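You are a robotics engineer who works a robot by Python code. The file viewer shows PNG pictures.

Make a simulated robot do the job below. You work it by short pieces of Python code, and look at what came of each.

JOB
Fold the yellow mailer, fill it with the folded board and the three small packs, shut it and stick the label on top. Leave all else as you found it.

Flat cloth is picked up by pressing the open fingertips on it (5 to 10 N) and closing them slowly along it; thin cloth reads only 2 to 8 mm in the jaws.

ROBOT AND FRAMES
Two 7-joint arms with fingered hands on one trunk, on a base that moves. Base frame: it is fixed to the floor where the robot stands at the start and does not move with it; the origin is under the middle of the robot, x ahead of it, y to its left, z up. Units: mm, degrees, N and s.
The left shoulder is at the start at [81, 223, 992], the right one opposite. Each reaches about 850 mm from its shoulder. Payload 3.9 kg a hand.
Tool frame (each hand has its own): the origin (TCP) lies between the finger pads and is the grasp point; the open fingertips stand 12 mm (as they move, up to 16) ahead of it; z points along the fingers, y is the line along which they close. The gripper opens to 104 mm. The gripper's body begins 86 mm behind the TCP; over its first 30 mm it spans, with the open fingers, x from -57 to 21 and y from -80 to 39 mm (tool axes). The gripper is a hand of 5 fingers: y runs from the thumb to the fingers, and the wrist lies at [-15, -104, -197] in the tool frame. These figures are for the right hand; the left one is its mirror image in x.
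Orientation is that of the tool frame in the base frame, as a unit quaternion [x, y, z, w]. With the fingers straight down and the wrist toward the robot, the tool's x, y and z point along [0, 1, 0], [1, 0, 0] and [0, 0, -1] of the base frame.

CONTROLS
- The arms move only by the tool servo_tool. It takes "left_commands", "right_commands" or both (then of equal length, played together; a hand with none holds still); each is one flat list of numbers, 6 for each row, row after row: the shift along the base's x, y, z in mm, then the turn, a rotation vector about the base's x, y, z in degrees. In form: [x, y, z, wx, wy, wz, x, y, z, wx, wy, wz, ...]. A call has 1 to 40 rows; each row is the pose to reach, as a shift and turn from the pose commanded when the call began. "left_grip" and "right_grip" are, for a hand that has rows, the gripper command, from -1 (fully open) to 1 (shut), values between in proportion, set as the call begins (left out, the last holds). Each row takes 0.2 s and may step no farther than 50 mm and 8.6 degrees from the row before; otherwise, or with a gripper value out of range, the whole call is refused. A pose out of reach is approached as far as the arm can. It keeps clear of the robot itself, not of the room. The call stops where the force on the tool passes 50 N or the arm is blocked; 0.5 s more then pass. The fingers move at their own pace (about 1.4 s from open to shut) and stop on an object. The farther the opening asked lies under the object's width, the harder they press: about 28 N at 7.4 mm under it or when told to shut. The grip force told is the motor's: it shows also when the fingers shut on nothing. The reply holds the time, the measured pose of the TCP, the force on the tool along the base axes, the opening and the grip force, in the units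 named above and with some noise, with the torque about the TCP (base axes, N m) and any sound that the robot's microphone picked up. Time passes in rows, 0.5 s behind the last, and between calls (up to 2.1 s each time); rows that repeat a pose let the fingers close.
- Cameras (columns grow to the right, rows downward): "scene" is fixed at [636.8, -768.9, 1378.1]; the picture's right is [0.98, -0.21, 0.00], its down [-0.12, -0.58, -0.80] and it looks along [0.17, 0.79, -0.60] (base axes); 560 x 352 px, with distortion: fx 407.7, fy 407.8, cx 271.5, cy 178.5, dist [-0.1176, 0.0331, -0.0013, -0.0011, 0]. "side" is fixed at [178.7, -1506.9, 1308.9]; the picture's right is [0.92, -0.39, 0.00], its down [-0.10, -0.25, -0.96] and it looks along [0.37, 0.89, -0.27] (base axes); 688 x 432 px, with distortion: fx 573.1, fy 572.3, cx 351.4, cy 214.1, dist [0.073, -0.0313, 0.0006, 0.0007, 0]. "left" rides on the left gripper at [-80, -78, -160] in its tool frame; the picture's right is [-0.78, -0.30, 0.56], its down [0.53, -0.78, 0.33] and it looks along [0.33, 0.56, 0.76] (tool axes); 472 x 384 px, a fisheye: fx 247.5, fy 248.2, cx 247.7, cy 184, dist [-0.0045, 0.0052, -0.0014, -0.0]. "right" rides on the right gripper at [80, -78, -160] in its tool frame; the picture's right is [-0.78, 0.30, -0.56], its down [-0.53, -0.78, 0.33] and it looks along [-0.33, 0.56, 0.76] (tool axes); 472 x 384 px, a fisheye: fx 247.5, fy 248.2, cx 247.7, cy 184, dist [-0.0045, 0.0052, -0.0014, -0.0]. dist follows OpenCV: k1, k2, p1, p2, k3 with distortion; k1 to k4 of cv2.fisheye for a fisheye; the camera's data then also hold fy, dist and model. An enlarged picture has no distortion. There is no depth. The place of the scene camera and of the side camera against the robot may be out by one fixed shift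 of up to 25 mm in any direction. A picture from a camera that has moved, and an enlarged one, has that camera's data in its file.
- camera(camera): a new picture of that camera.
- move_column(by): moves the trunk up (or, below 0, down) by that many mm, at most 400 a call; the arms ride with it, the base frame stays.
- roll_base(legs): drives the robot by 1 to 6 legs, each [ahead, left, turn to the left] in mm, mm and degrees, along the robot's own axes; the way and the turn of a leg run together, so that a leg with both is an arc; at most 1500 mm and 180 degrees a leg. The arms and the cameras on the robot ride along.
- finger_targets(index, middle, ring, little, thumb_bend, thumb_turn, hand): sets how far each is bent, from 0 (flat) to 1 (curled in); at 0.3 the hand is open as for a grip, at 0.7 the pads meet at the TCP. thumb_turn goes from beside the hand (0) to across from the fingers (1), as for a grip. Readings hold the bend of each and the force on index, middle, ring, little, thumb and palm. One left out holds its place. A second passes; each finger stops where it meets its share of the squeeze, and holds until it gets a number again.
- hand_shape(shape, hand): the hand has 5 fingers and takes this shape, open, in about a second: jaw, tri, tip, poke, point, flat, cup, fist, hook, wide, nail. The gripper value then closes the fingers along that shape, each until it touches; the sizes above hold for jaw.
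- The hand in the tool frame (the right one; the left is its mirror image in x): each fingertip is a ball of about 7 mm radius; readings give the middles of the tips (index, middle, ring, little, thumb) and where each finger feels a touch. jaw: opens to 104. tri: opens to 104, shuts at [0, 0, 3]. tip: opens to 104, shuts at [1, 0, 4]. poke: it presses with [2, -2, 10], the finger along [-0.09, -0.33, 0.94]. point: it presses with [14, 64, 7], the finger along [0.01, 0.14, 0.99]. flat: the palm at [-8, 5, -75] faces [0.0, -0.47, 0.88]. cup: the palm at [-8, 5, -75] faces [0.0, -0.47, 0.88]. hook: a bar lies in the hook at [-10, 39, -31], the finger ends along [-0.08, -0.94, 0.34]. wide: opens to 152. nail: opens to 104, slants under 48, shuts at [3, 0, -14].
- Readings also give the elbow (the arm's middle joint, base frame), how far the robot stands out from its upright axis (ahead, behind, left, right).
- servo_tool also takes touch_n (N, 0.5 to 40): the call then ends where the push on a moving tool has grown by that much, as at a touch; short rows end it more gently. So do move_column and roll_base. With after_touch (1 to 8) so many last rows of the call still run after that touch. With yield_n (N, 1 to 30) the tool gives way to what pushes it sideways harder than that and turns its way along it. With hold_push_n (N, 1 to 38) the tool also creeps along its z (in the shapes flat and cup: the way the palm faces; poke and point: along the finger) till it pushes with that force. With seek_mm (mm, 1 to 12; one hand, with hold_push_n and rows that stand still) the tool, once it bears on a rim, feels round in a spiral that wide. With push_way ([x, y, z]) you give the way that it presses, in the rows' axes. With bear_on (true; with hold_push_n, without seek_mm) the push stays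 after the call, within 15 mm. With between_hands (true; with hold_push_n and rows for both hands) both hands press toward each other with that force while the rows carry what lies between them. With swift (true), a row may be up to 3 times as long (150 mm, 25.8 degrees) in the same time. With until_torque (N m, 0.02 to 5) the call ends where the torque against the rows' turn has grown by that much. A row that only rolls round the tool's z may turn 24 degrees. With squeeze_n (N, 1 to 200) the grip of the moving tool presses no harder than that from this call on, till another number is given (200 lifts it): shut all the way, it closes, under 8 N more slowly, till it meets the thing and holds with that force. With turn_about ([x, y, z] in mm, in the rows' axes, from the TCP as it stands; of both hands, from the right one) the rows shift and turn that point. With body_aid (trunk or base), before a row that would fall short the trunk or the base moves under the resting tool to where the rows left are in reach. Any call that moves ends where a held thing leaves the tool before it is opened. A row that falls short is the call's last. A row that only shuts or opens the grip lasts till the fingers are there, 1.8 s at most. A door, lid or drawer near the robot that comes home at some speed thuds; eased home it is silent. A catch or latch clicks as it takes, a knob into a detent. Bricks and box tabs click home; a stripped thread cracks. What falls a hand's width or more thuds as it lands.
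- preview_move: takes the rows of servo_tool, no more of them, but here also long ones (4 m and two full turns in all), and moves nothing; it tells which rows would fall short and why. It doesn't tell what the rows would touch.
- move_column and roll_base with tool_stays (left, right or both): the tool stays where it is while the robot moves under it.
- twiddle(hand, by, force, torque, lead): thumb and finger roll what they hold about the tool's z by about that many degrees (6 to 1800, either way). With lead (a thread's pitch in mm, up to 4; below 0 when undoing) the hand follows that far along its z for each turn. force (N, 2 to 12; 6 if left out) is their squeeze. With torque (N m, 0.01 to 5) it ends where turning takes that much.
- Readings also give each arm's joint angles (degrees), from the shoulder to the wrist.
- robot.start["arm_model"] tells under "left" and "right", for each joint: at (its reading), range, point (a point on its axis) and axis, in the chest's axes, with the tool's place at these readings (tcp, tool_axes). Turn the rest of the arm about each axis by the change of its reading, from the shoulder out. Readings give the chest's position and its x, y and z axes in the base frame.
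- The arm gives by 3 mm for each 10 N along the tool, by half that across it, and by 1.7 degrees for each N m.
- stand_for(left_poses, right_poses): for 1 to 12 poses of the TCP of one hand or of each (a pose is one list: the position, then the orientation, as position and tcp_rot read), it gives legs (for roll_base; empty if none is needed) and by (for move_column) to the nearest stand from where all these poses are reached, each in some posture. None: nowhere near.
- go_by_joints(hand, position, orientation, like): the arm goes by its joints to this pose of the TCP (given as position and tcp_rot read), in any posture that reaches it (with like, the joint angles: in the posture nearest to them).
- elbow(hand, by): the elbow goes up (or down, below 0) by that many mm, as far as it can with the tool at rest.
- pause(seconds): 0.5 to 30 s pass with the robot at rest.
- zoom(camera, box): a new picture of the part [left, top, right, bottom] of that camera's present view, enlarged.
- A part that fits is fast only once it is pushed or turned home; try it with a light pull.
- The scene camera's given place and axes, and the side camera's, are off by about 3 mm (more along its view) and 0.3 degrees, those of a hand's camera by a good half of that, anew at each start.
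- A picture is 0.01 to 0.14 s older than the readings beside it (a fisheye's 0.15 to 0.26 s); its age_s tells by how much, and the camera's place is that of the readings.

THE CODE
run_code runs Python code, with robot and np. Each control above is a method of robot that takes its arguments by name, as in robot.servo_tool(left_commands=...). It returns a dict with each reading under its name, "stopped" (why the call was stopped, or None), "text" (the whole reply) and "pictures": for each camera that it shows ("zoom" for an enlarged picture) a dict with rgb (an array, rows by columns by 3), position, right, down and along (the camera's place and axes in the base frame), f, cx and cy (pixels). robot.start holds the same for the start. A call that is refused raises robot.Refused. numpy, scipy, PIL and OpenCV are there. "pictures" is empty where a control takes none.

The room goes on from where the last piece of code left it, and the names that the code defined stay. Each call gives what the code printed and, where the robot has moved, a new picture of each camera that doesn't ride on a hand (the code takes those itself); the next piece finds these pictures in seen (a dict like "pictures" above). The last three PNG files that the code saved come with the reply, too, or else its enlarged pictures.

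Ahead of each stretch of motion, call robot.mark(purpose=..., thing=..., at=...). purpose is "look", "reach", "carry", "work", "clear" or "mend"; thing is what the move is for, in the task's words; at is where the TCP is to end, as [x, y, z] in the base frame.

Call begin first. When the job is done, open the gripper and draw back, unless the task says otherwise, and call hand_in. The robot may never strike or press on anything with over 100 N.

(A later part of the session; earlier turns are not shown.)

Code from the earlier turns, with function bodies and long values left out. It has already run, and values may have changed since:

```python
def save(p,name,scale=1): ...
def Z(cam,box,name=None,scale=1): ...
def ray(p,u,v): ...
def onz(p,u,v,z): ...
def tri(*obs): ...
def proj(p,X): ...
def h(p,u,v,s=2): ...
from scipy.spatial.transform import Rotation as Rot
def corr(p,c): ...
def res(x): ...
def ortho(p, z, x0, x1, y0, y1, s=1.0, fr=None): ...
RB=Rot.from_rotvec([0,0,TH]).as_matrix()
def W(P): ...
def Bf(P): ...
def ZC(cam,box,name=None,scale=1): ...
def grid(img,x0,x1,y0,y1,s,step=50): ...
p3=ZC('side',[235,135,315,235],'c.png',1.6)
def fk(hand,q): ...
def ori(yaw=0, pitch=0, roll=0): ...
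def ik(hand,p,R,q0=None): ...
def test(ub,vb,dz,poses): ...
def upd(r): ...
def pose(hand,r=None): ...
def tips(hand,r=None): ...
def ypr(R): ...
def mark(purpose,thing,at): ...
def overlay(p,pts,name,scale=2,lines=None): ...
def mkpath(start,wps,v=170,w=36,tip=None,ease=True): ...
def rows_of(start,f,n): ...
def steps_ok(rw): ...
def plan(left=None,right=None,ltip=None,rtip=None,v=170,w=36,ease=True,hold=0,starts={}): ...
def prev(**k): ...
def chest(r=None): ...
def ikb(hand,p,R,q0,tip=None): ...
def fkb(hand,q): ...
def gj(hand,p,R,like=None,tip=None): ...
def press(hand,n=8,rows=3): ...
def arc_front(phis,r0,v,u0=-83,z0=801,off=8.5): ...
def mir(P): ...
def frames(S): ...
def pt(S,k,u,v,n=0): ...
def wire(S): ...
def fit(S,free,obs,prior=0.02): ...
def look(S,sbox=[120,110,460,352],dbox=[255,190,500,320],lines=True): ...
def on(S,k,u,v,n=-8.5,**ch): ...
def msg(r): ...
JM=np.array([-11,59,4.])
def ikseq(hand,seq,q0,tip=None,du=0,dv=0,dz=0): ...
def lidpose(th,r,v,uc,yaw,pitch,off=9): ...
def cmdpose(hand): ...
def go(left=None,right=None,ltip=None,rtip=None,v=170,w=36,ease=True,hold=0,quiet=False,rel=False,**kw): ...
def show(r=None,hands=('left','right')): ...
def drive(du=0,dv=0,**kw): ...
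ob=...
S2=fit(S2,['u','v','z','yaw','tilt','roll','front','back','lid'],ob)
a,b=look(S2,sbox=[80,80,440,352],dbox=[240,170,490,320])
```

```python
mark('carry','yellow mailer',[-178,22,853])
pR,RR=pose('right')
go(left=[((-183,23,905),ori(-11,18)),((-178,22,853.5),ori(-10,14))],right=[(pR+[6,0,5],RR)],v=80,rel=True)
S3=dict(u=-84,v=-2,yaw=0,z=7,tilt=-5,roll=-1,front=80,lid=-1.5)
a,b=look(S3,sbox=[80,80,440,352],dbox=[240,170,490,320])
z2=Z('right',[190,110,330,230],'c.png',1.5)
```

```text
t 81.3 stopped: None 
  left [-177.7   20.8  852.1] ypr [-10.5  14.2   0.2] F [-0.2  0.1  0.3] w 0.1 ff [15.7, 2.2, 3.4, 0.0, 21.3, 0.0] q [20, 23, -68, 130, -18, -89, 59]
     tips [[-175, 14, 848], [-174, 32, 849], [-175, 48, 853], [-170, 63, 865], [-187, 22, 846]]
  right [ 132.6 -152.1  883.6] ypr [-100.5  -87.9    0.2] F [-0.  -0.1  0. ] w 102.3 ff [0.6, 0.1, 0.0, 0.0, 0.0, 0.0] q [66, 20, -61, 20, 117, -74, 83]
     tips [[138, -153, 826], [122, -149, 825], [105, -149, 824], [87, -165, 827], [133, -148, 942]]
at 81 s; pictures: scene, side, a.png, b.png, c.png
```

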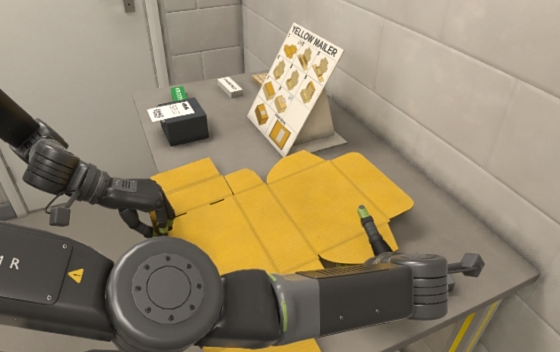

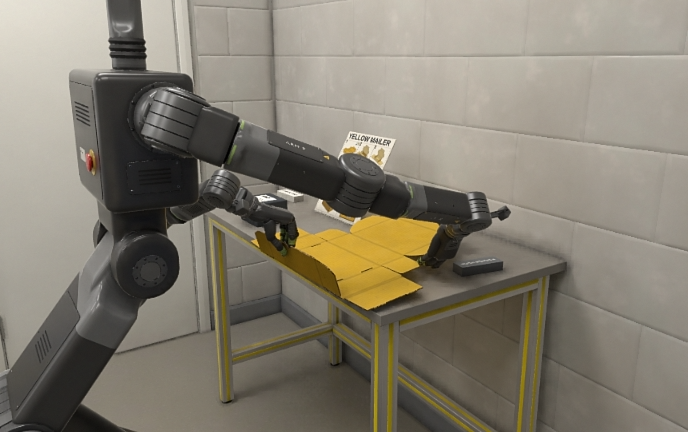

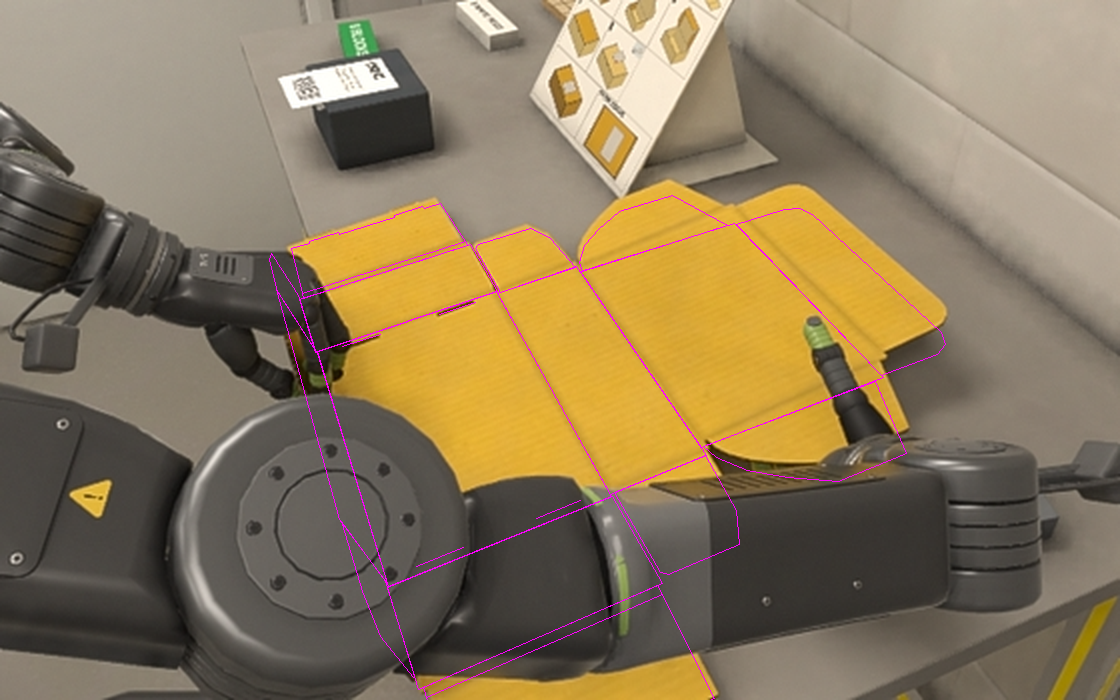

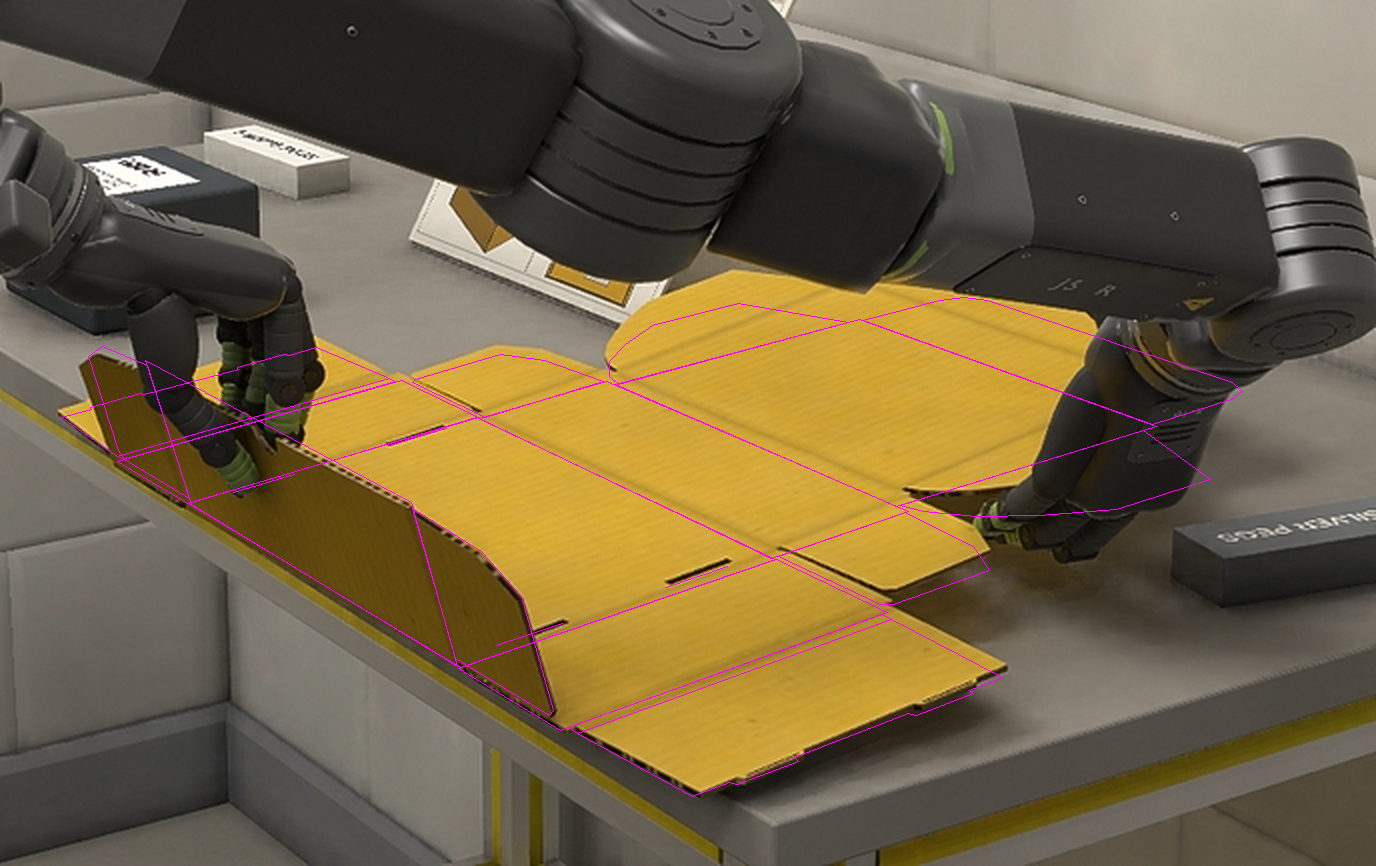

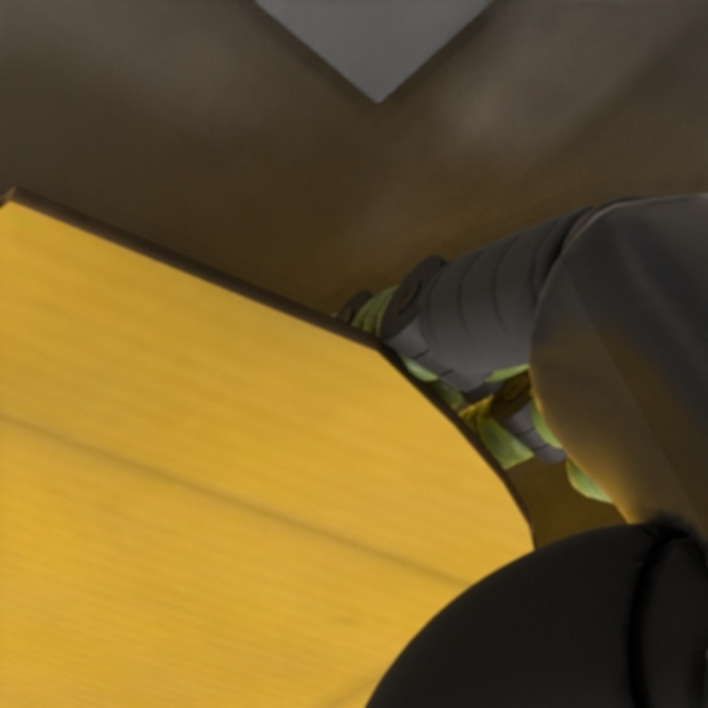

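```python
LF=np.array([11.9,105.6,-19.1])
mark('clear','front wall of the yellow mailer',[-185,25,905])
pL,RL=pose('left')
c=plan(left=[((-186,24,903),ori(-15,5))],v=90); c['left_commands']=[0]*12+c['left_commands']
upd(robot.servo_tool(**c,left_grip=0.3)); show(None,['left'])
mark('reach','base of the yellow mailer',np.array([-90,10,810])-ori(-25,-16)@LF)
upd(robot.hand_shape(shape='flat',hand='left'))
go(left=[((-86,12,870),ori(-23,-12)),((-88,10,828),ori(-25,-16))],ltip=LF,v=120)
r=upd(robot.servo_tool(left_commands=[0,0,-4,0,0,0,0,0,-8,0,0,0,0,0,-12,0,0,0]+[0,0,-12,0,0,0]*2,hold_push_n=18,push_way=[0,0,-1],bear_on=True)); show(r); msg(r)
S3=dict(u=-84,v=-2,yaw=0,front=76,back=10,lid=3,wR=5)
a,b=look(S3,sbox=[80,80,440,352],dbox=[240,170,490,320])
```

```text
t 84.4 stopped: None 
  left [-187.9   23.8  903.6] ypr [-15.    5.2  -0.1] F [-0.2  0.5  0.2] w 34.6 ff [0.0, 0.1, 0.1, 0.1, 0.1, 0.0] q [27, 19, -60, 136, 0, -103, 51]
     tips [[-164, 11, 901], [-160, 28, 902], [-157, 45, 906], [-151, 58, 918], [-212, 30, 898]]
t 87.4 stopped: None 
  left [-190.9   43.5  838.9] ypr [-24.6 -16.2  -0.2] F [0.1 0.3 0.1] w 0.0 ff [0.0, 0.0, 0.0, 0.0, 0.0, 0.1] q [28, 20, -54, 122, 24, -101, 39]
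     tips [[-107, -9, 835], [-88, 9, 828], [-87, 32, 834], [-93, 59, 852], [-147, -20, 868]]
t 88.9 stopped: None 
  left [-188.8   42.4  812.2] ypr [-24.7 -14.1  -0.1] F [-3.4  1.7  9.4] w 0.0 ff [0.0, 10.3, 0.0, 0.1, 0.1, 0.1] q [26, 22, -56, 120, 20, -95, 39]
     tips [[-105, -10, 812], [-84, 6, 808], [-85, 31, 811], [-91, 57, 828], [-146, -21, 844]]
  right [ 131.5 -152.   883.6] ypr [-100.4  -88.1    0.2] F [ 0.8 -0.3 -2. ] w 102.1 ff [2.2, 0.1, 0.1, 0.0, 0.0, 0.0] q [66, 20, -61, 20, 117, -74, 83]
     tips [[138, -150, 830], [121, -149, 825], [104, -148, 824], [86, -165, 827], [132, -148, 942]]
['left_mean force: [-3.64, 1.04, 9.39]', 'left_touch: [-, [11.2, 108.3, -17.0], -, -, -]', 'right_mean force: [0.86, -0.16, -1.99]', 'right_touch: [[5.9, 37.8, -24.7], -, -, -, -]']
at 89 s; pictures: scene, side, a.png, b.png
```

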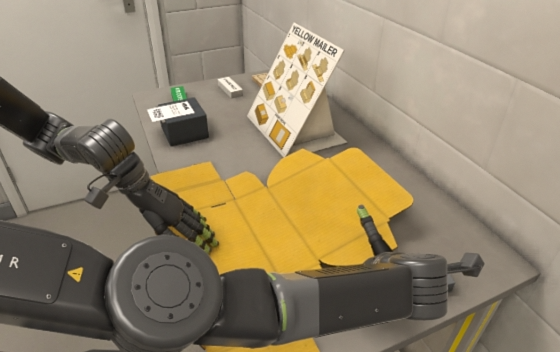

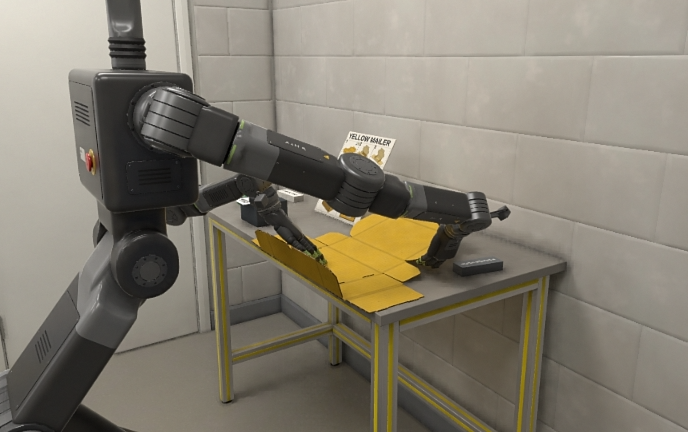

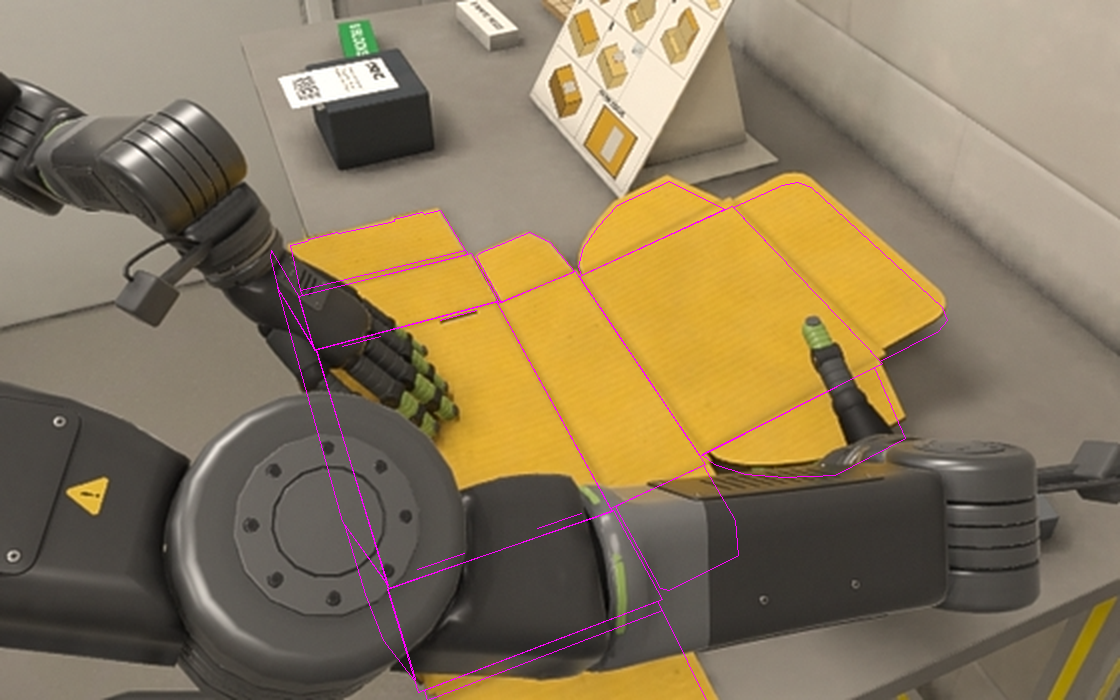

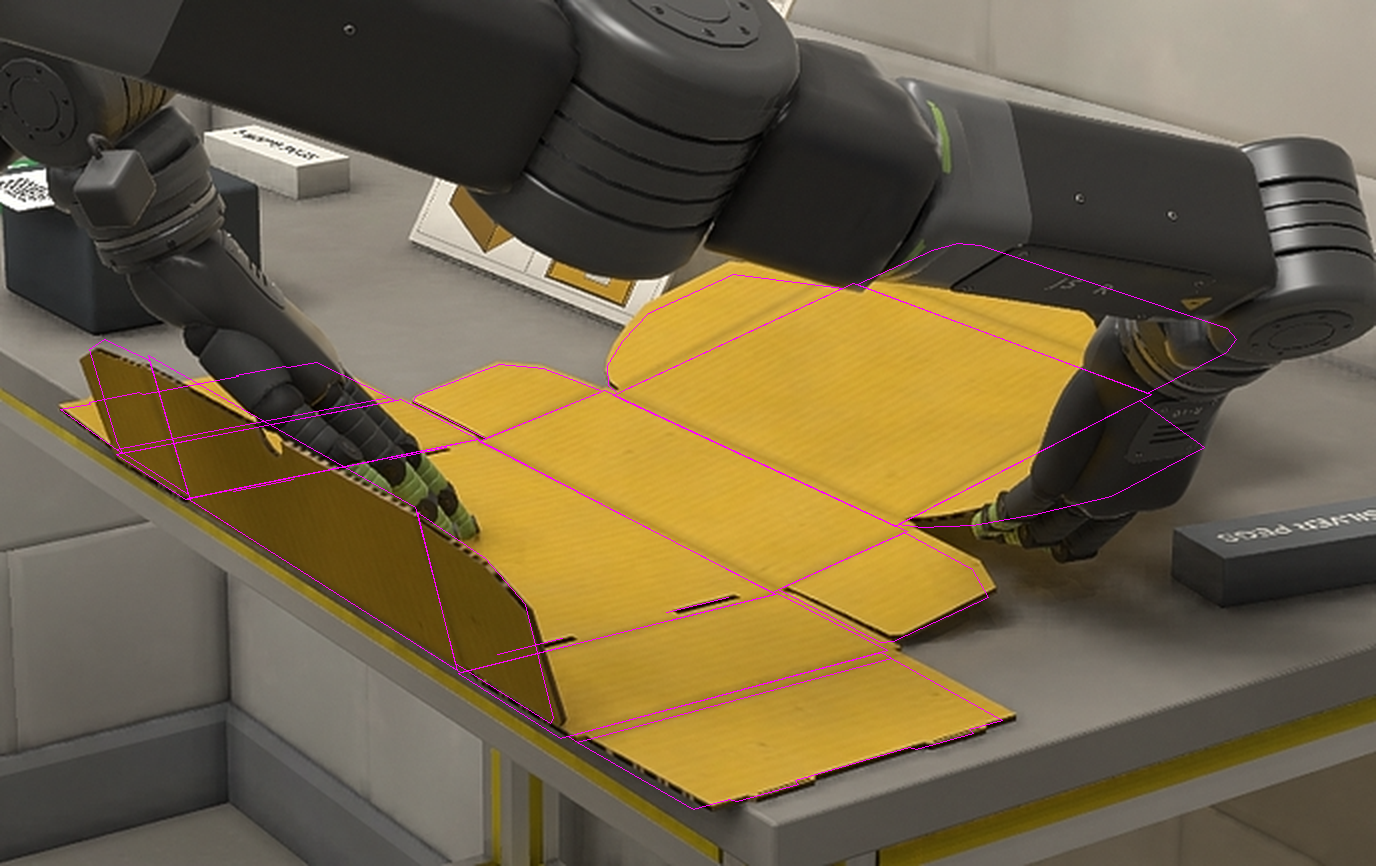

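```python
mark('work','back wall of the yellow mailer: fold it up',[-75,-160,915])
p,R=pose('left')
r=go(left=[(p+R@LF+[-3,1,0],ori(-25,-7))],ltip=LF,w=15,hold=3,rel=True,hold_push_n=18,push_way=[0,0,-1],bear_on=True)
uc=-0.5
Rw=[lidpose(t,r_,v_,uc,y_,p_) for t,r_,v_,y_,p_ in((22,128,-146,80,85),(40,129,-138,82,77),(62,130,-135,85,72),(82,129,-135,87,70),(102,127,-135,89,60))]
r=go(right=Rw,rtip=JM,v=110,w=32,hold=2); msg(r); show(r,['left'])
S3=dict(u=-82,v=-2,yaw=0.5,front=70,back=97,lid=8,wR=8)
a,b=look(S3,sbox=[60,20,440,352],dbox=[240,120,490,320])
```

```text
t 91.7 stopped: None 
  left [-189.    42.7  796.4] ypr [-24.7  -5.8   0.2] F [ 1.7 -0.2 13.2] w 0.0 ff [0.0, 14.3, 0.0, 0.0, 0.0, 0.1] q [20, 26, -58, 122, 11, -85, 40]
     tips [[-106, -10, 810], [-85, 7, 808], [-86, 31, 810], [-94, 59, 824], [-151, -21, 837]]
t 96.6 stopped: None 
  right [ -68.9 -166.7  927.9] ypr [88.2 59.8 78.1] F [1.4 0.1 0.6] w 101.1 ff [1.5, 0.1, 0.0, 0.1, 0.1, 0.0] q [27, 36, -26, 66, 136, -77, -21]
     tips [[-30, -139, 942], [-18, -135, 928], [-12, -138, 912], [-2, -157, 898], [-121, -193, 917]]
['left_mean force: [4.18, 0.37, 17.65]', 'left_touch: [-, [10.9, 106.3, -16.3], -, -, -]', 'right_mean force: [1.31, 0.38, 0.57]', 'right_touch: [[4.8, 44.0, 7.9], -, -, -, -]']
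t 96.6 stopped: None 
  left [-187.7   42.   795.4] ypr [-24.7  -4.9   0.4] F [ 4.2 -0.4 17.6] w 0.0 ff [0.0, 17.4, 0.0, 0.0, 0.0, 0.0] q [20, 26, -58, 122, 10, -84, 40]
     tips [[-105, -10, 810], [-86, 7, 807], [-84, 31, 811], [-93, 58, 825], [-150, -21, 837]]
at 97 s; pictures: scene, side, a.png, b.png
```

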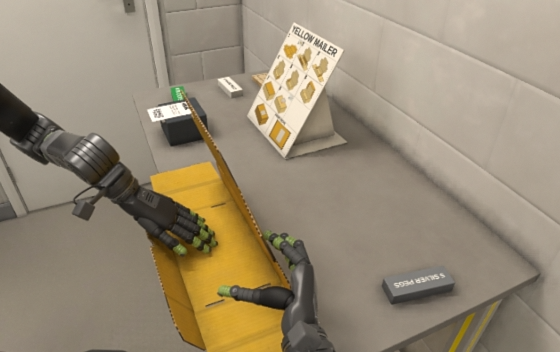

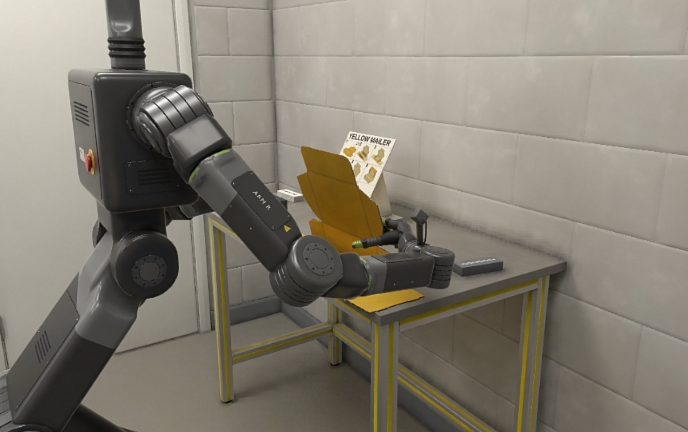

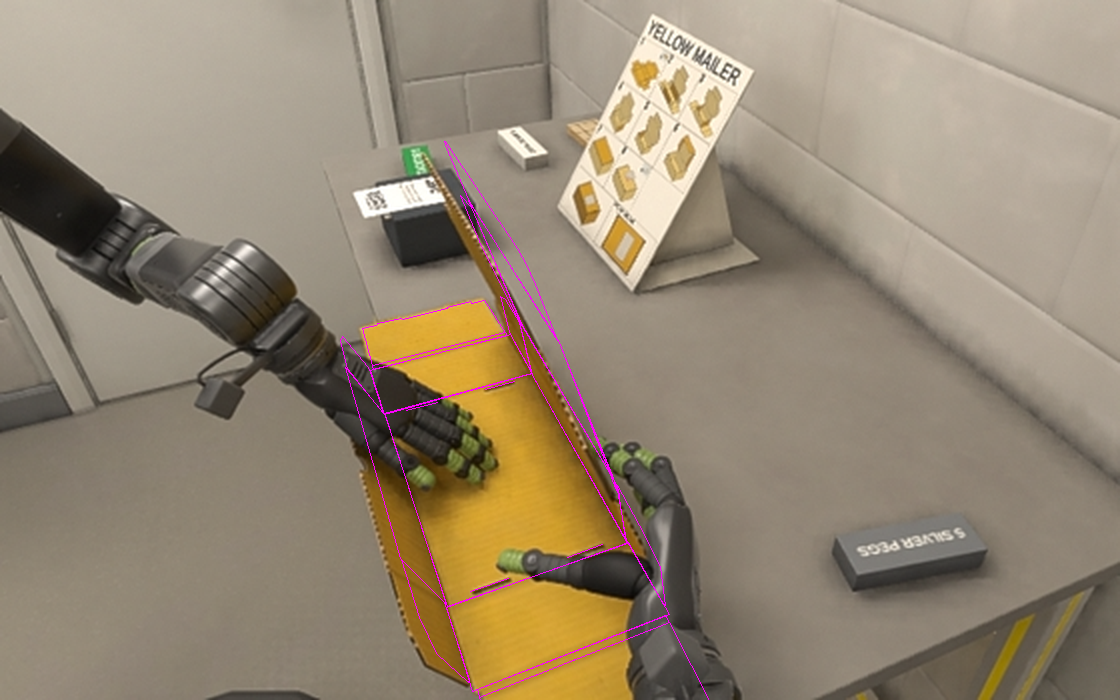

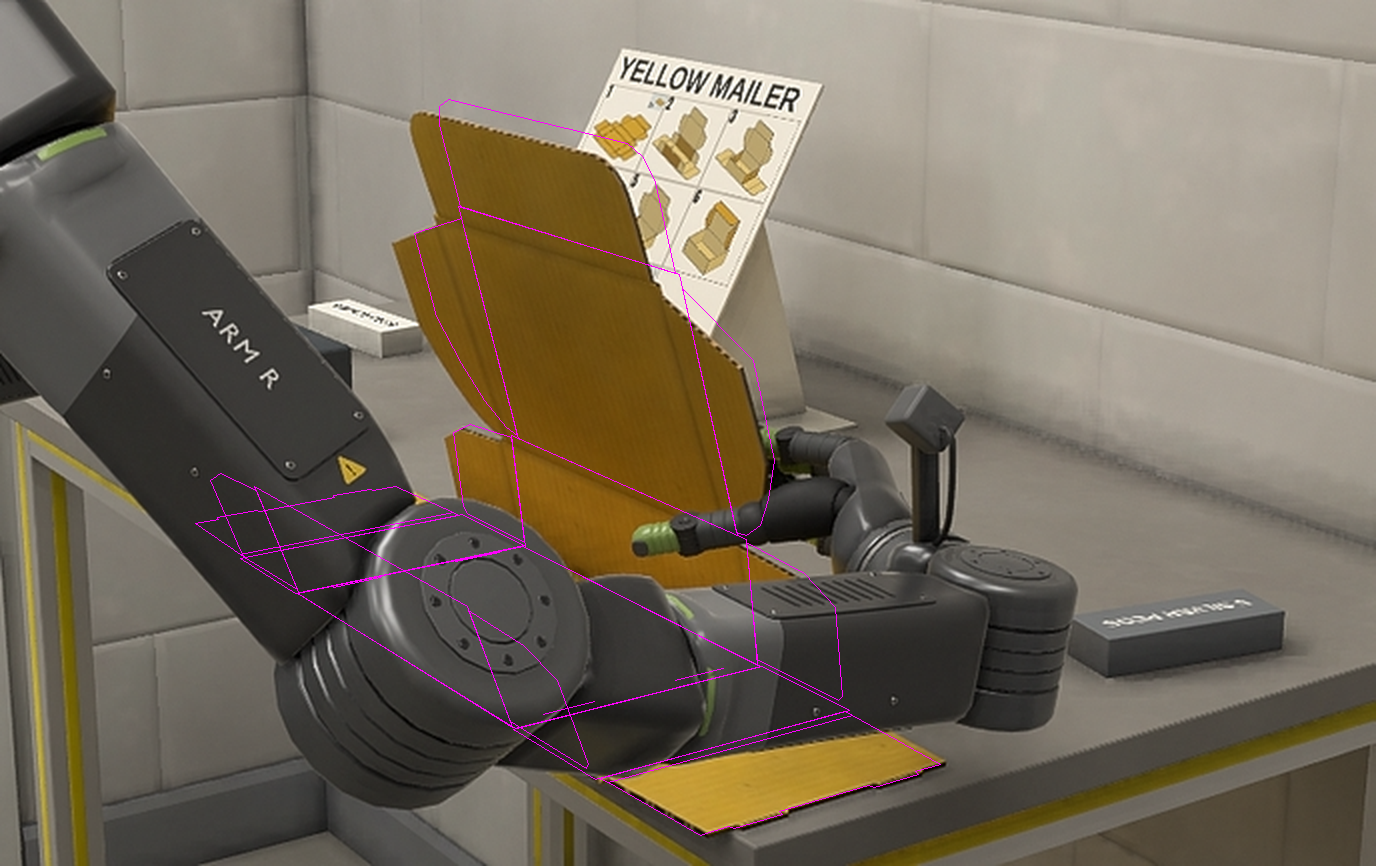

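```python
Rw=[lidpose(t,r_,v_,uc,y_,p_) for t,r_,v_,y_,p_ in((115,121,-132,89,48),(128,116,-128,89,35),(140,113,-124,89,25))]
mark('work','back wall of the yellow mailer: crease it',Rw[-1][0]-Rw[-1][1]@JM)
r=go(right=Rw,rtip=JM,v=80,w=28,hold=3); msg(r); show(r,['left'])
S3=dict(u=-82,v=-2,yaw=0.5,front=58,back=135,lid=6,wR=3)
a,b=look(S3,sbox=[40,100,360,352],dbox=[220,140,460,320])
```

```text
t 100.1 stopped: None 
  right [-102.7 -180.9  875.6] ypr [89.4 25.9 39.8] F [ 3.7 -3.9  7.6] w 100.3 ff [9.4, 0.0, 0.0, 0.0, 0.0, 0.1] q [41, 35, -36, 62, 116, -96, -54]
     tips [[-96, -133, 893], [-80, -126, 886], [-65, -127, 878], [-42, -138, 881], [-121, -233, 854]]
['left_mean force: [3.21, 0.72, 17.77]', 'left_touch: [-, [10.7, 106.9, -15.1], -, -, -]', 'right_mean force: [4.38, -3.15, 7.59]', 'right_touch: [[6.2, 49.8, 8.9], -, -, -, -]']
t 100.1 stopped: None 
  left [-188.7   43.1  796. ] ypr [-24.6  -4.9   0.4] F [ 3.3  0.1 17.8] w 0.0 ff [0.0, 17.9, 0.0, 0.1, 0.0, 0.0] q [20, 26, -58, 122, 10, -84, 41]
     tips [[-106, -9, 811], [-86, 8, 806], [-85, 32, 811], [-94, 60, 825], [-151, -20, 838]]
at 100 s; pictures: scene, side, a.png, b.png
```

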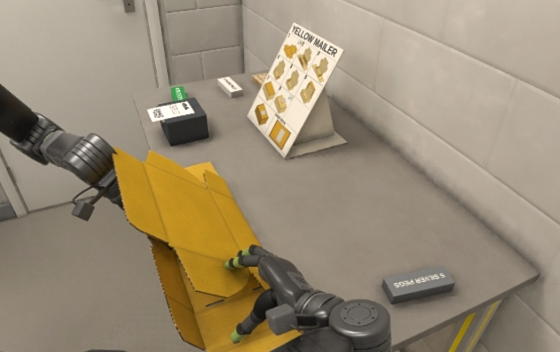

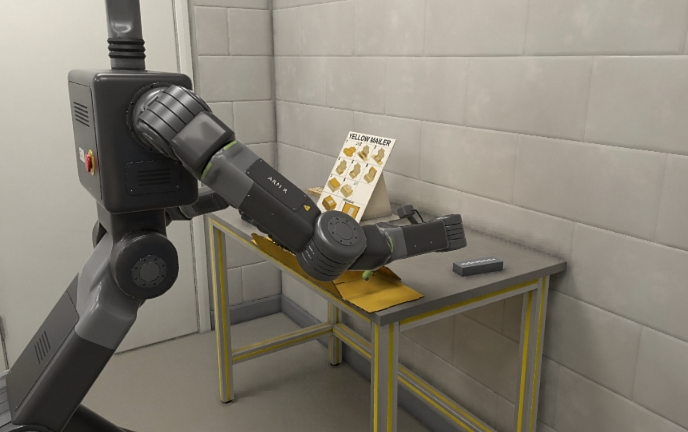

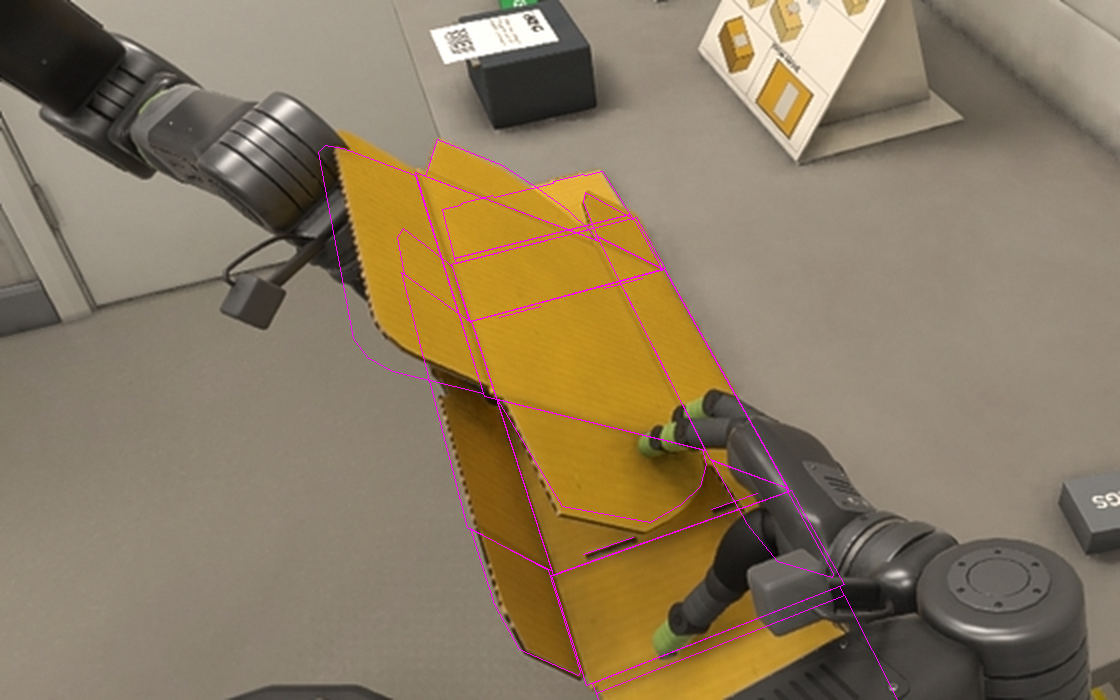

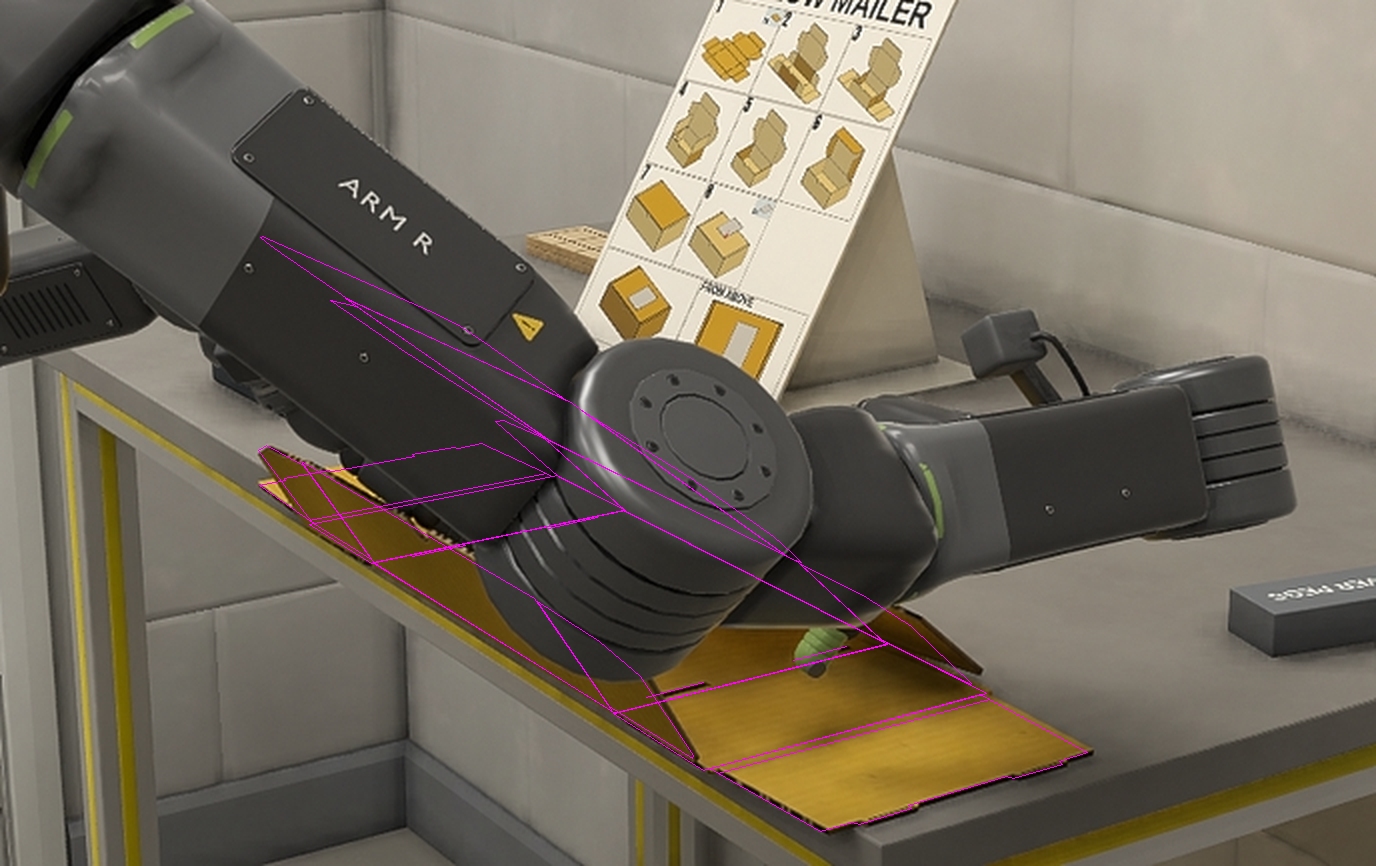

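```python
for i in range(2):
    r=upd(robot.pause(seconds=3)); print(r['time'],np.array(r['right_mean force'])@RB,r['right_finger forces'],tips('right')[0])
Rw=[lidpose(t,r_,v_,uc,y_,p_) for t,r_,v_,y_,p_ in((125,116,-130,87,30),(105,120,-140,80,42),(85,122,-150,70,50),(68,122,-168,60,52))]
Rw.append((np.array([66,-212,900.]),ori(50,40,70)))
try: prev(right=Rw,rtip=JM)
except Exception as e: print(e)
for p_,R_ in Rw: print(p_.round(), 'thumb',(p_+R_@(np.array([0,-60,2])-JM)).round(),'wrist',(p_+R_@(np.array([-15,-104,-197])-JM)).round(),'cam',(p_+R_@(np.array([80,-78,-160])-JM)).round())
```

```text
103.2 [ 4.5 -3.   7.3] [8.5, 0.0, 0.0, 0.0, 0.0, 0.1] [ -95.2 -133.   892.7]
106.2 [ 4.4 -2.9  6.6] [7.7, 0.0, 0.1, 0.0, 0.0, 0.0] [ -95.4 -133.1  892.6]
21 rows: every row is in reach
right fingertips at the last pose, as now bent (base frame): [[832.0, -389.0, 909.0], [845.0, -390.0, 895.0], [852.0, -395.0, 881.0], [861.0, -417.0, 871.0], [737.0, -435.0, 881.0]]
[ -60. -130.  901.] thumb [-119. -231.  877.] wrist [   6. -375.  951.] cam [ -62. -331. 1018.]
[ -23. -140.  919.] thumb [-116. -215.  910.] wrist [ -28. -399.  926.] cam [ -54. -349. 1015.]
[  19. -150.  922.] thumb [ -91. -193.  941.] wrist [ -66. -395.  917.] cam [ -46. -354. 1012.]
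[  54. -168.  911.] thumb [ -55. -192.  956.] wrist [ -81. -389.  909.] cam [ -29. -367.  998.]
[  66. -212.  900.] thumb [ -50. -235.  885.] wrist [ -61. -437.  913.] cam [ -66. -376.  998.]
at 106 s; pictures: scene, side
```

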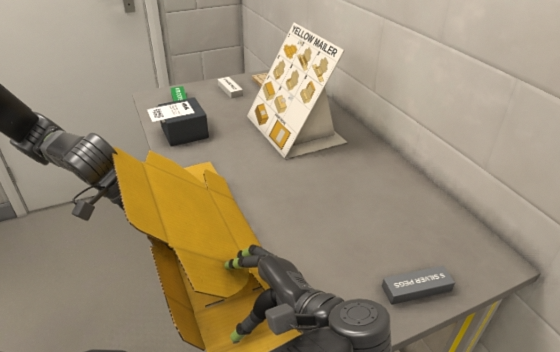

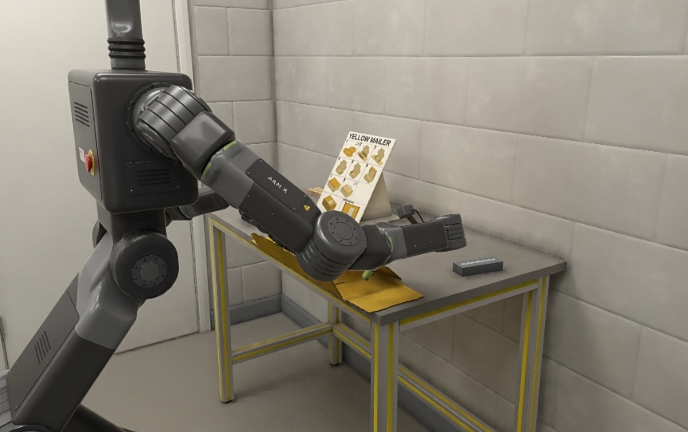

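```python
for i in range(2):
    r=upd(robot.pause(seconds=4)); print(r['time'],np.array(r['right_mean force'])@RB,r['right_finger forces'],tips('right')[0])
a,b=look(S3,sbox=[40,100,360,352],dbox=[220,140,460,320])
import os; os.remove('b.png')
```

```text
110.2 [ 4.1 -2.9  6.4] [7.9, 0.0, 0.0, 0.1, 0.0, 0.0] [ -95.3 -133.4  893.5]
114.2 [ 4.2 -3.   6.4] [8.0, 0.1, 0.0, 0.0, 0.0, 0.0] [ -92.9 -130.7  892.6]
at 114 s; pictures: scene, side, a.png
```

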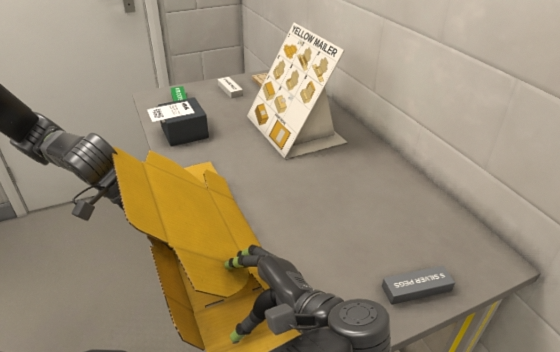

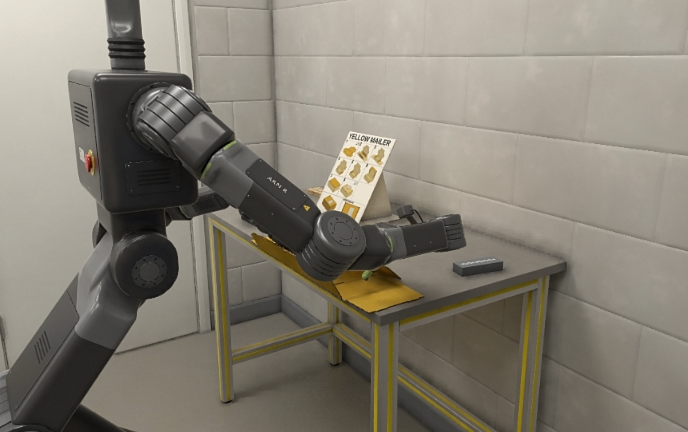

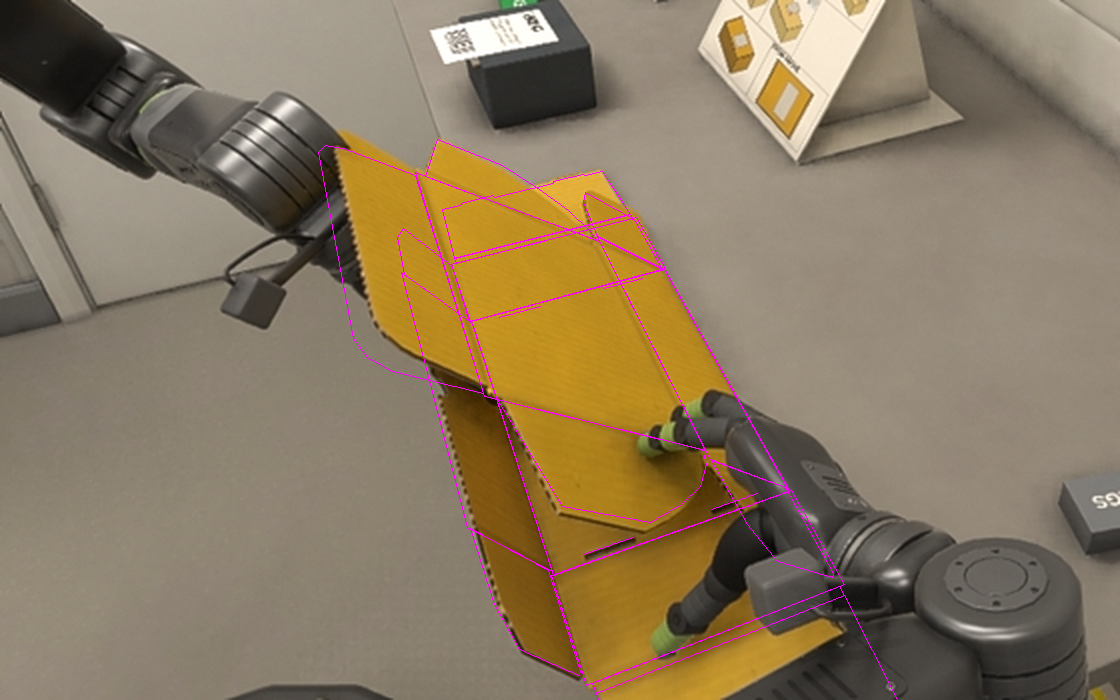

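```python
mark('clear','back wall of the yellow mailer',Rw[-1][0]-Rw[-1][1]@JM)
r=go(right=Rw,rtip=JM,v=130,w=36)
mark('work','base of the yellow mailer: hold it',[-188,42,815])
p,R=pose('left')
r=go(left=[(p+R@LF,Rot.from_rotvec(np.radians(14)*np.array([np.sin(np.radians(25)),np.cos(np.radians(25)),0])).as_matrix()@R)],ltip=LF,w=25,rel=True,hold_push_n=14,push_way=[0,0,-1],bear_on=True)
S3=dict(u=-82,v=-2,yaw=0.5,front=76,back=70,lid=3)
a,b=look(S3,sbox=[60,20,440,352],dbox=[240,120,490,320])
```

```text
t 119.5 stopped: None 
  right [   8.6 -225.9  900.4] ypr [50.7 39.8 70.3] F [-0.  -0.1 -0.4] w 102.6 ff [0.1, 0.0, 0.0, 0.1, 0.0, 0.1] q [30, 36, -21, 57, 131, -67, -28]
     tips [[58, -210, 917], [67, -211, 902], [73, -219, 888], [77, -241, 878], [-48, -237, 887]]
t 121.1 stopped: None 
  left [-187.1   40.5  818.4] ypr [-24.8 -16.9   0.2] F [ 0.5  0.8 26.6] w 0.0 ff [0.0, 26.4, 0.0, 0.0, 0.1, 0.0] q [28, 20, -55, 118, 23, -98, 38]
     tips [[-103, -12, 813], [-85, 6, 806], [-83, 29, 813], [-89, 55, 830], [-143, -26, 847]]
at 121 s; pictures: scene, side, a.png, b.png
```

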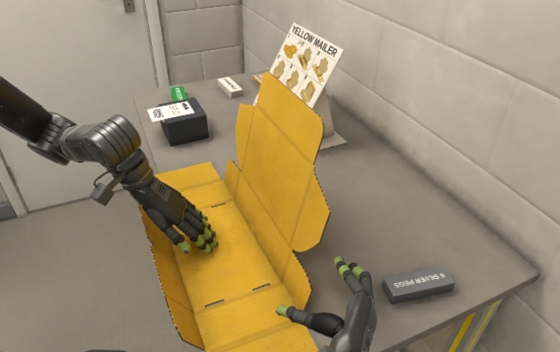

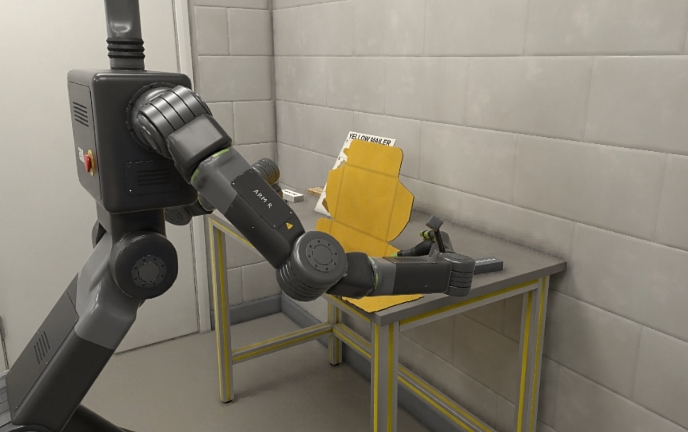

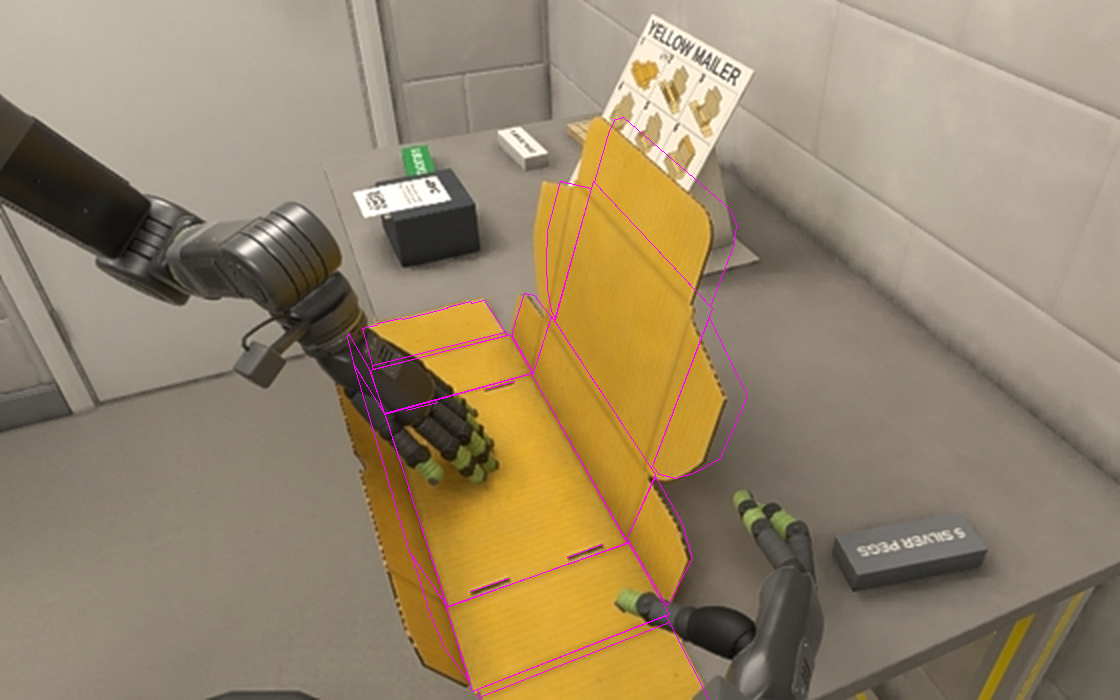

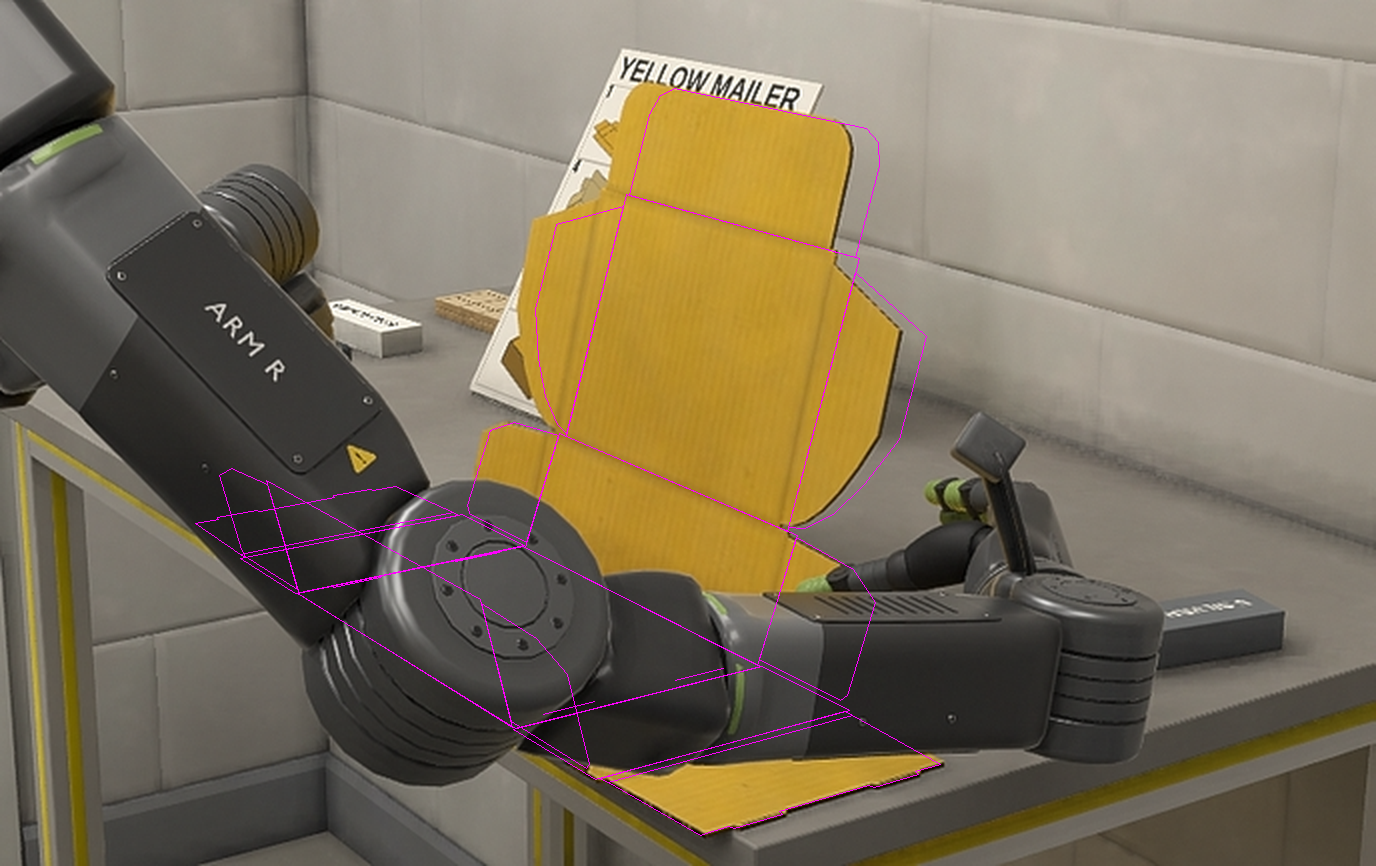

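```python
ob=[(h(b,944,762),'inR',(76,-289.5,1.3)),(h(b,703,833),'inR',(-76,-289.5,1.3)),(h(a,586,552),'base',(43.5,-122,1.3)),(h(a,491,586),'base',(-43.5,-122,1.3)),(h(a,499,385),'base',(43.5,122,1.3)),(h(a,485,299),'inL',(76,289.5,1.3)),
(h(a,421,659),'efR',(-142,-203)),(h(a,689,559),'ebR',(142,-203)),(h(b,487,432),'ebL',(142,203)),(h(b,789,529),'back',(159,-121)),(h(a,652,478),'back',(159,-123)),(h(b,835,250),'lid',(319,-117)),(h(b,901,332),'wR',(288,-187)),(h(a,726,400),'wR',(288,-187)),(h(b,532,221),'wL',(288,187)),(h(a,541,182),'wL',(288,187)),(h(b,845,127),'tuck',(385,-108))]
S=fit(dict(S3,z=0),['u','v','z','yaw','front','back','lid','tuck','wR','ebR'],ob)
pL0,RL0=pose('left',robot.start)
def intool(u,v,x):
    o,d=ray(*h(p3,u,v,1.6)); o=RL0.T@(Bf(o)-pL0); d=RL0.T@(RB.T@d); return o+d*(x-o[0])/d[0]
for n,(u,v,x) in dict(MCP=(600,85,-12),PIP=(630,187,-17),DIP=(651,241,-15),tip=(657,268,-6),CMC=(462,60,-8),TM=(425,160,-4),TIP=(404,241,-9),ttip=(387,285,0),backK=(603,68,-12),palmlow=(570,105,-22),back=(500,5,-10)).items(): print(n,intool(u,v,x))
```

```text
rms 0.98 {'u': -83.1, 'v': -4.9, 'yaw': 0.6, 'front': 61.0, 'back': 72.8, 'lid': 6.5, 'z': 1.7, 'tuck': -1.3, 'wR': 1.5, 'ebR': 0.6}
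MCP [-12.   31.9 -78.1]
PIP [-17.   42.4 -35.2]
DIP [-15.   51.6 -11.1]
tip [-6.  56.6  2.6]
CMC [ -8.  -25.4 -91.1]
TM [ -4.  -41.5 -49.7]
TIP [ -9.  -52.9 -17.3]
ttip [  0.  -58.7   2.6]
backK [-12.   33.4 -85.2]
palmlow [-22.   16.  -72.1]
back [ -10.    -9.2 -113.2]
at 121 s; pictures: none, as the robot has not moved
```

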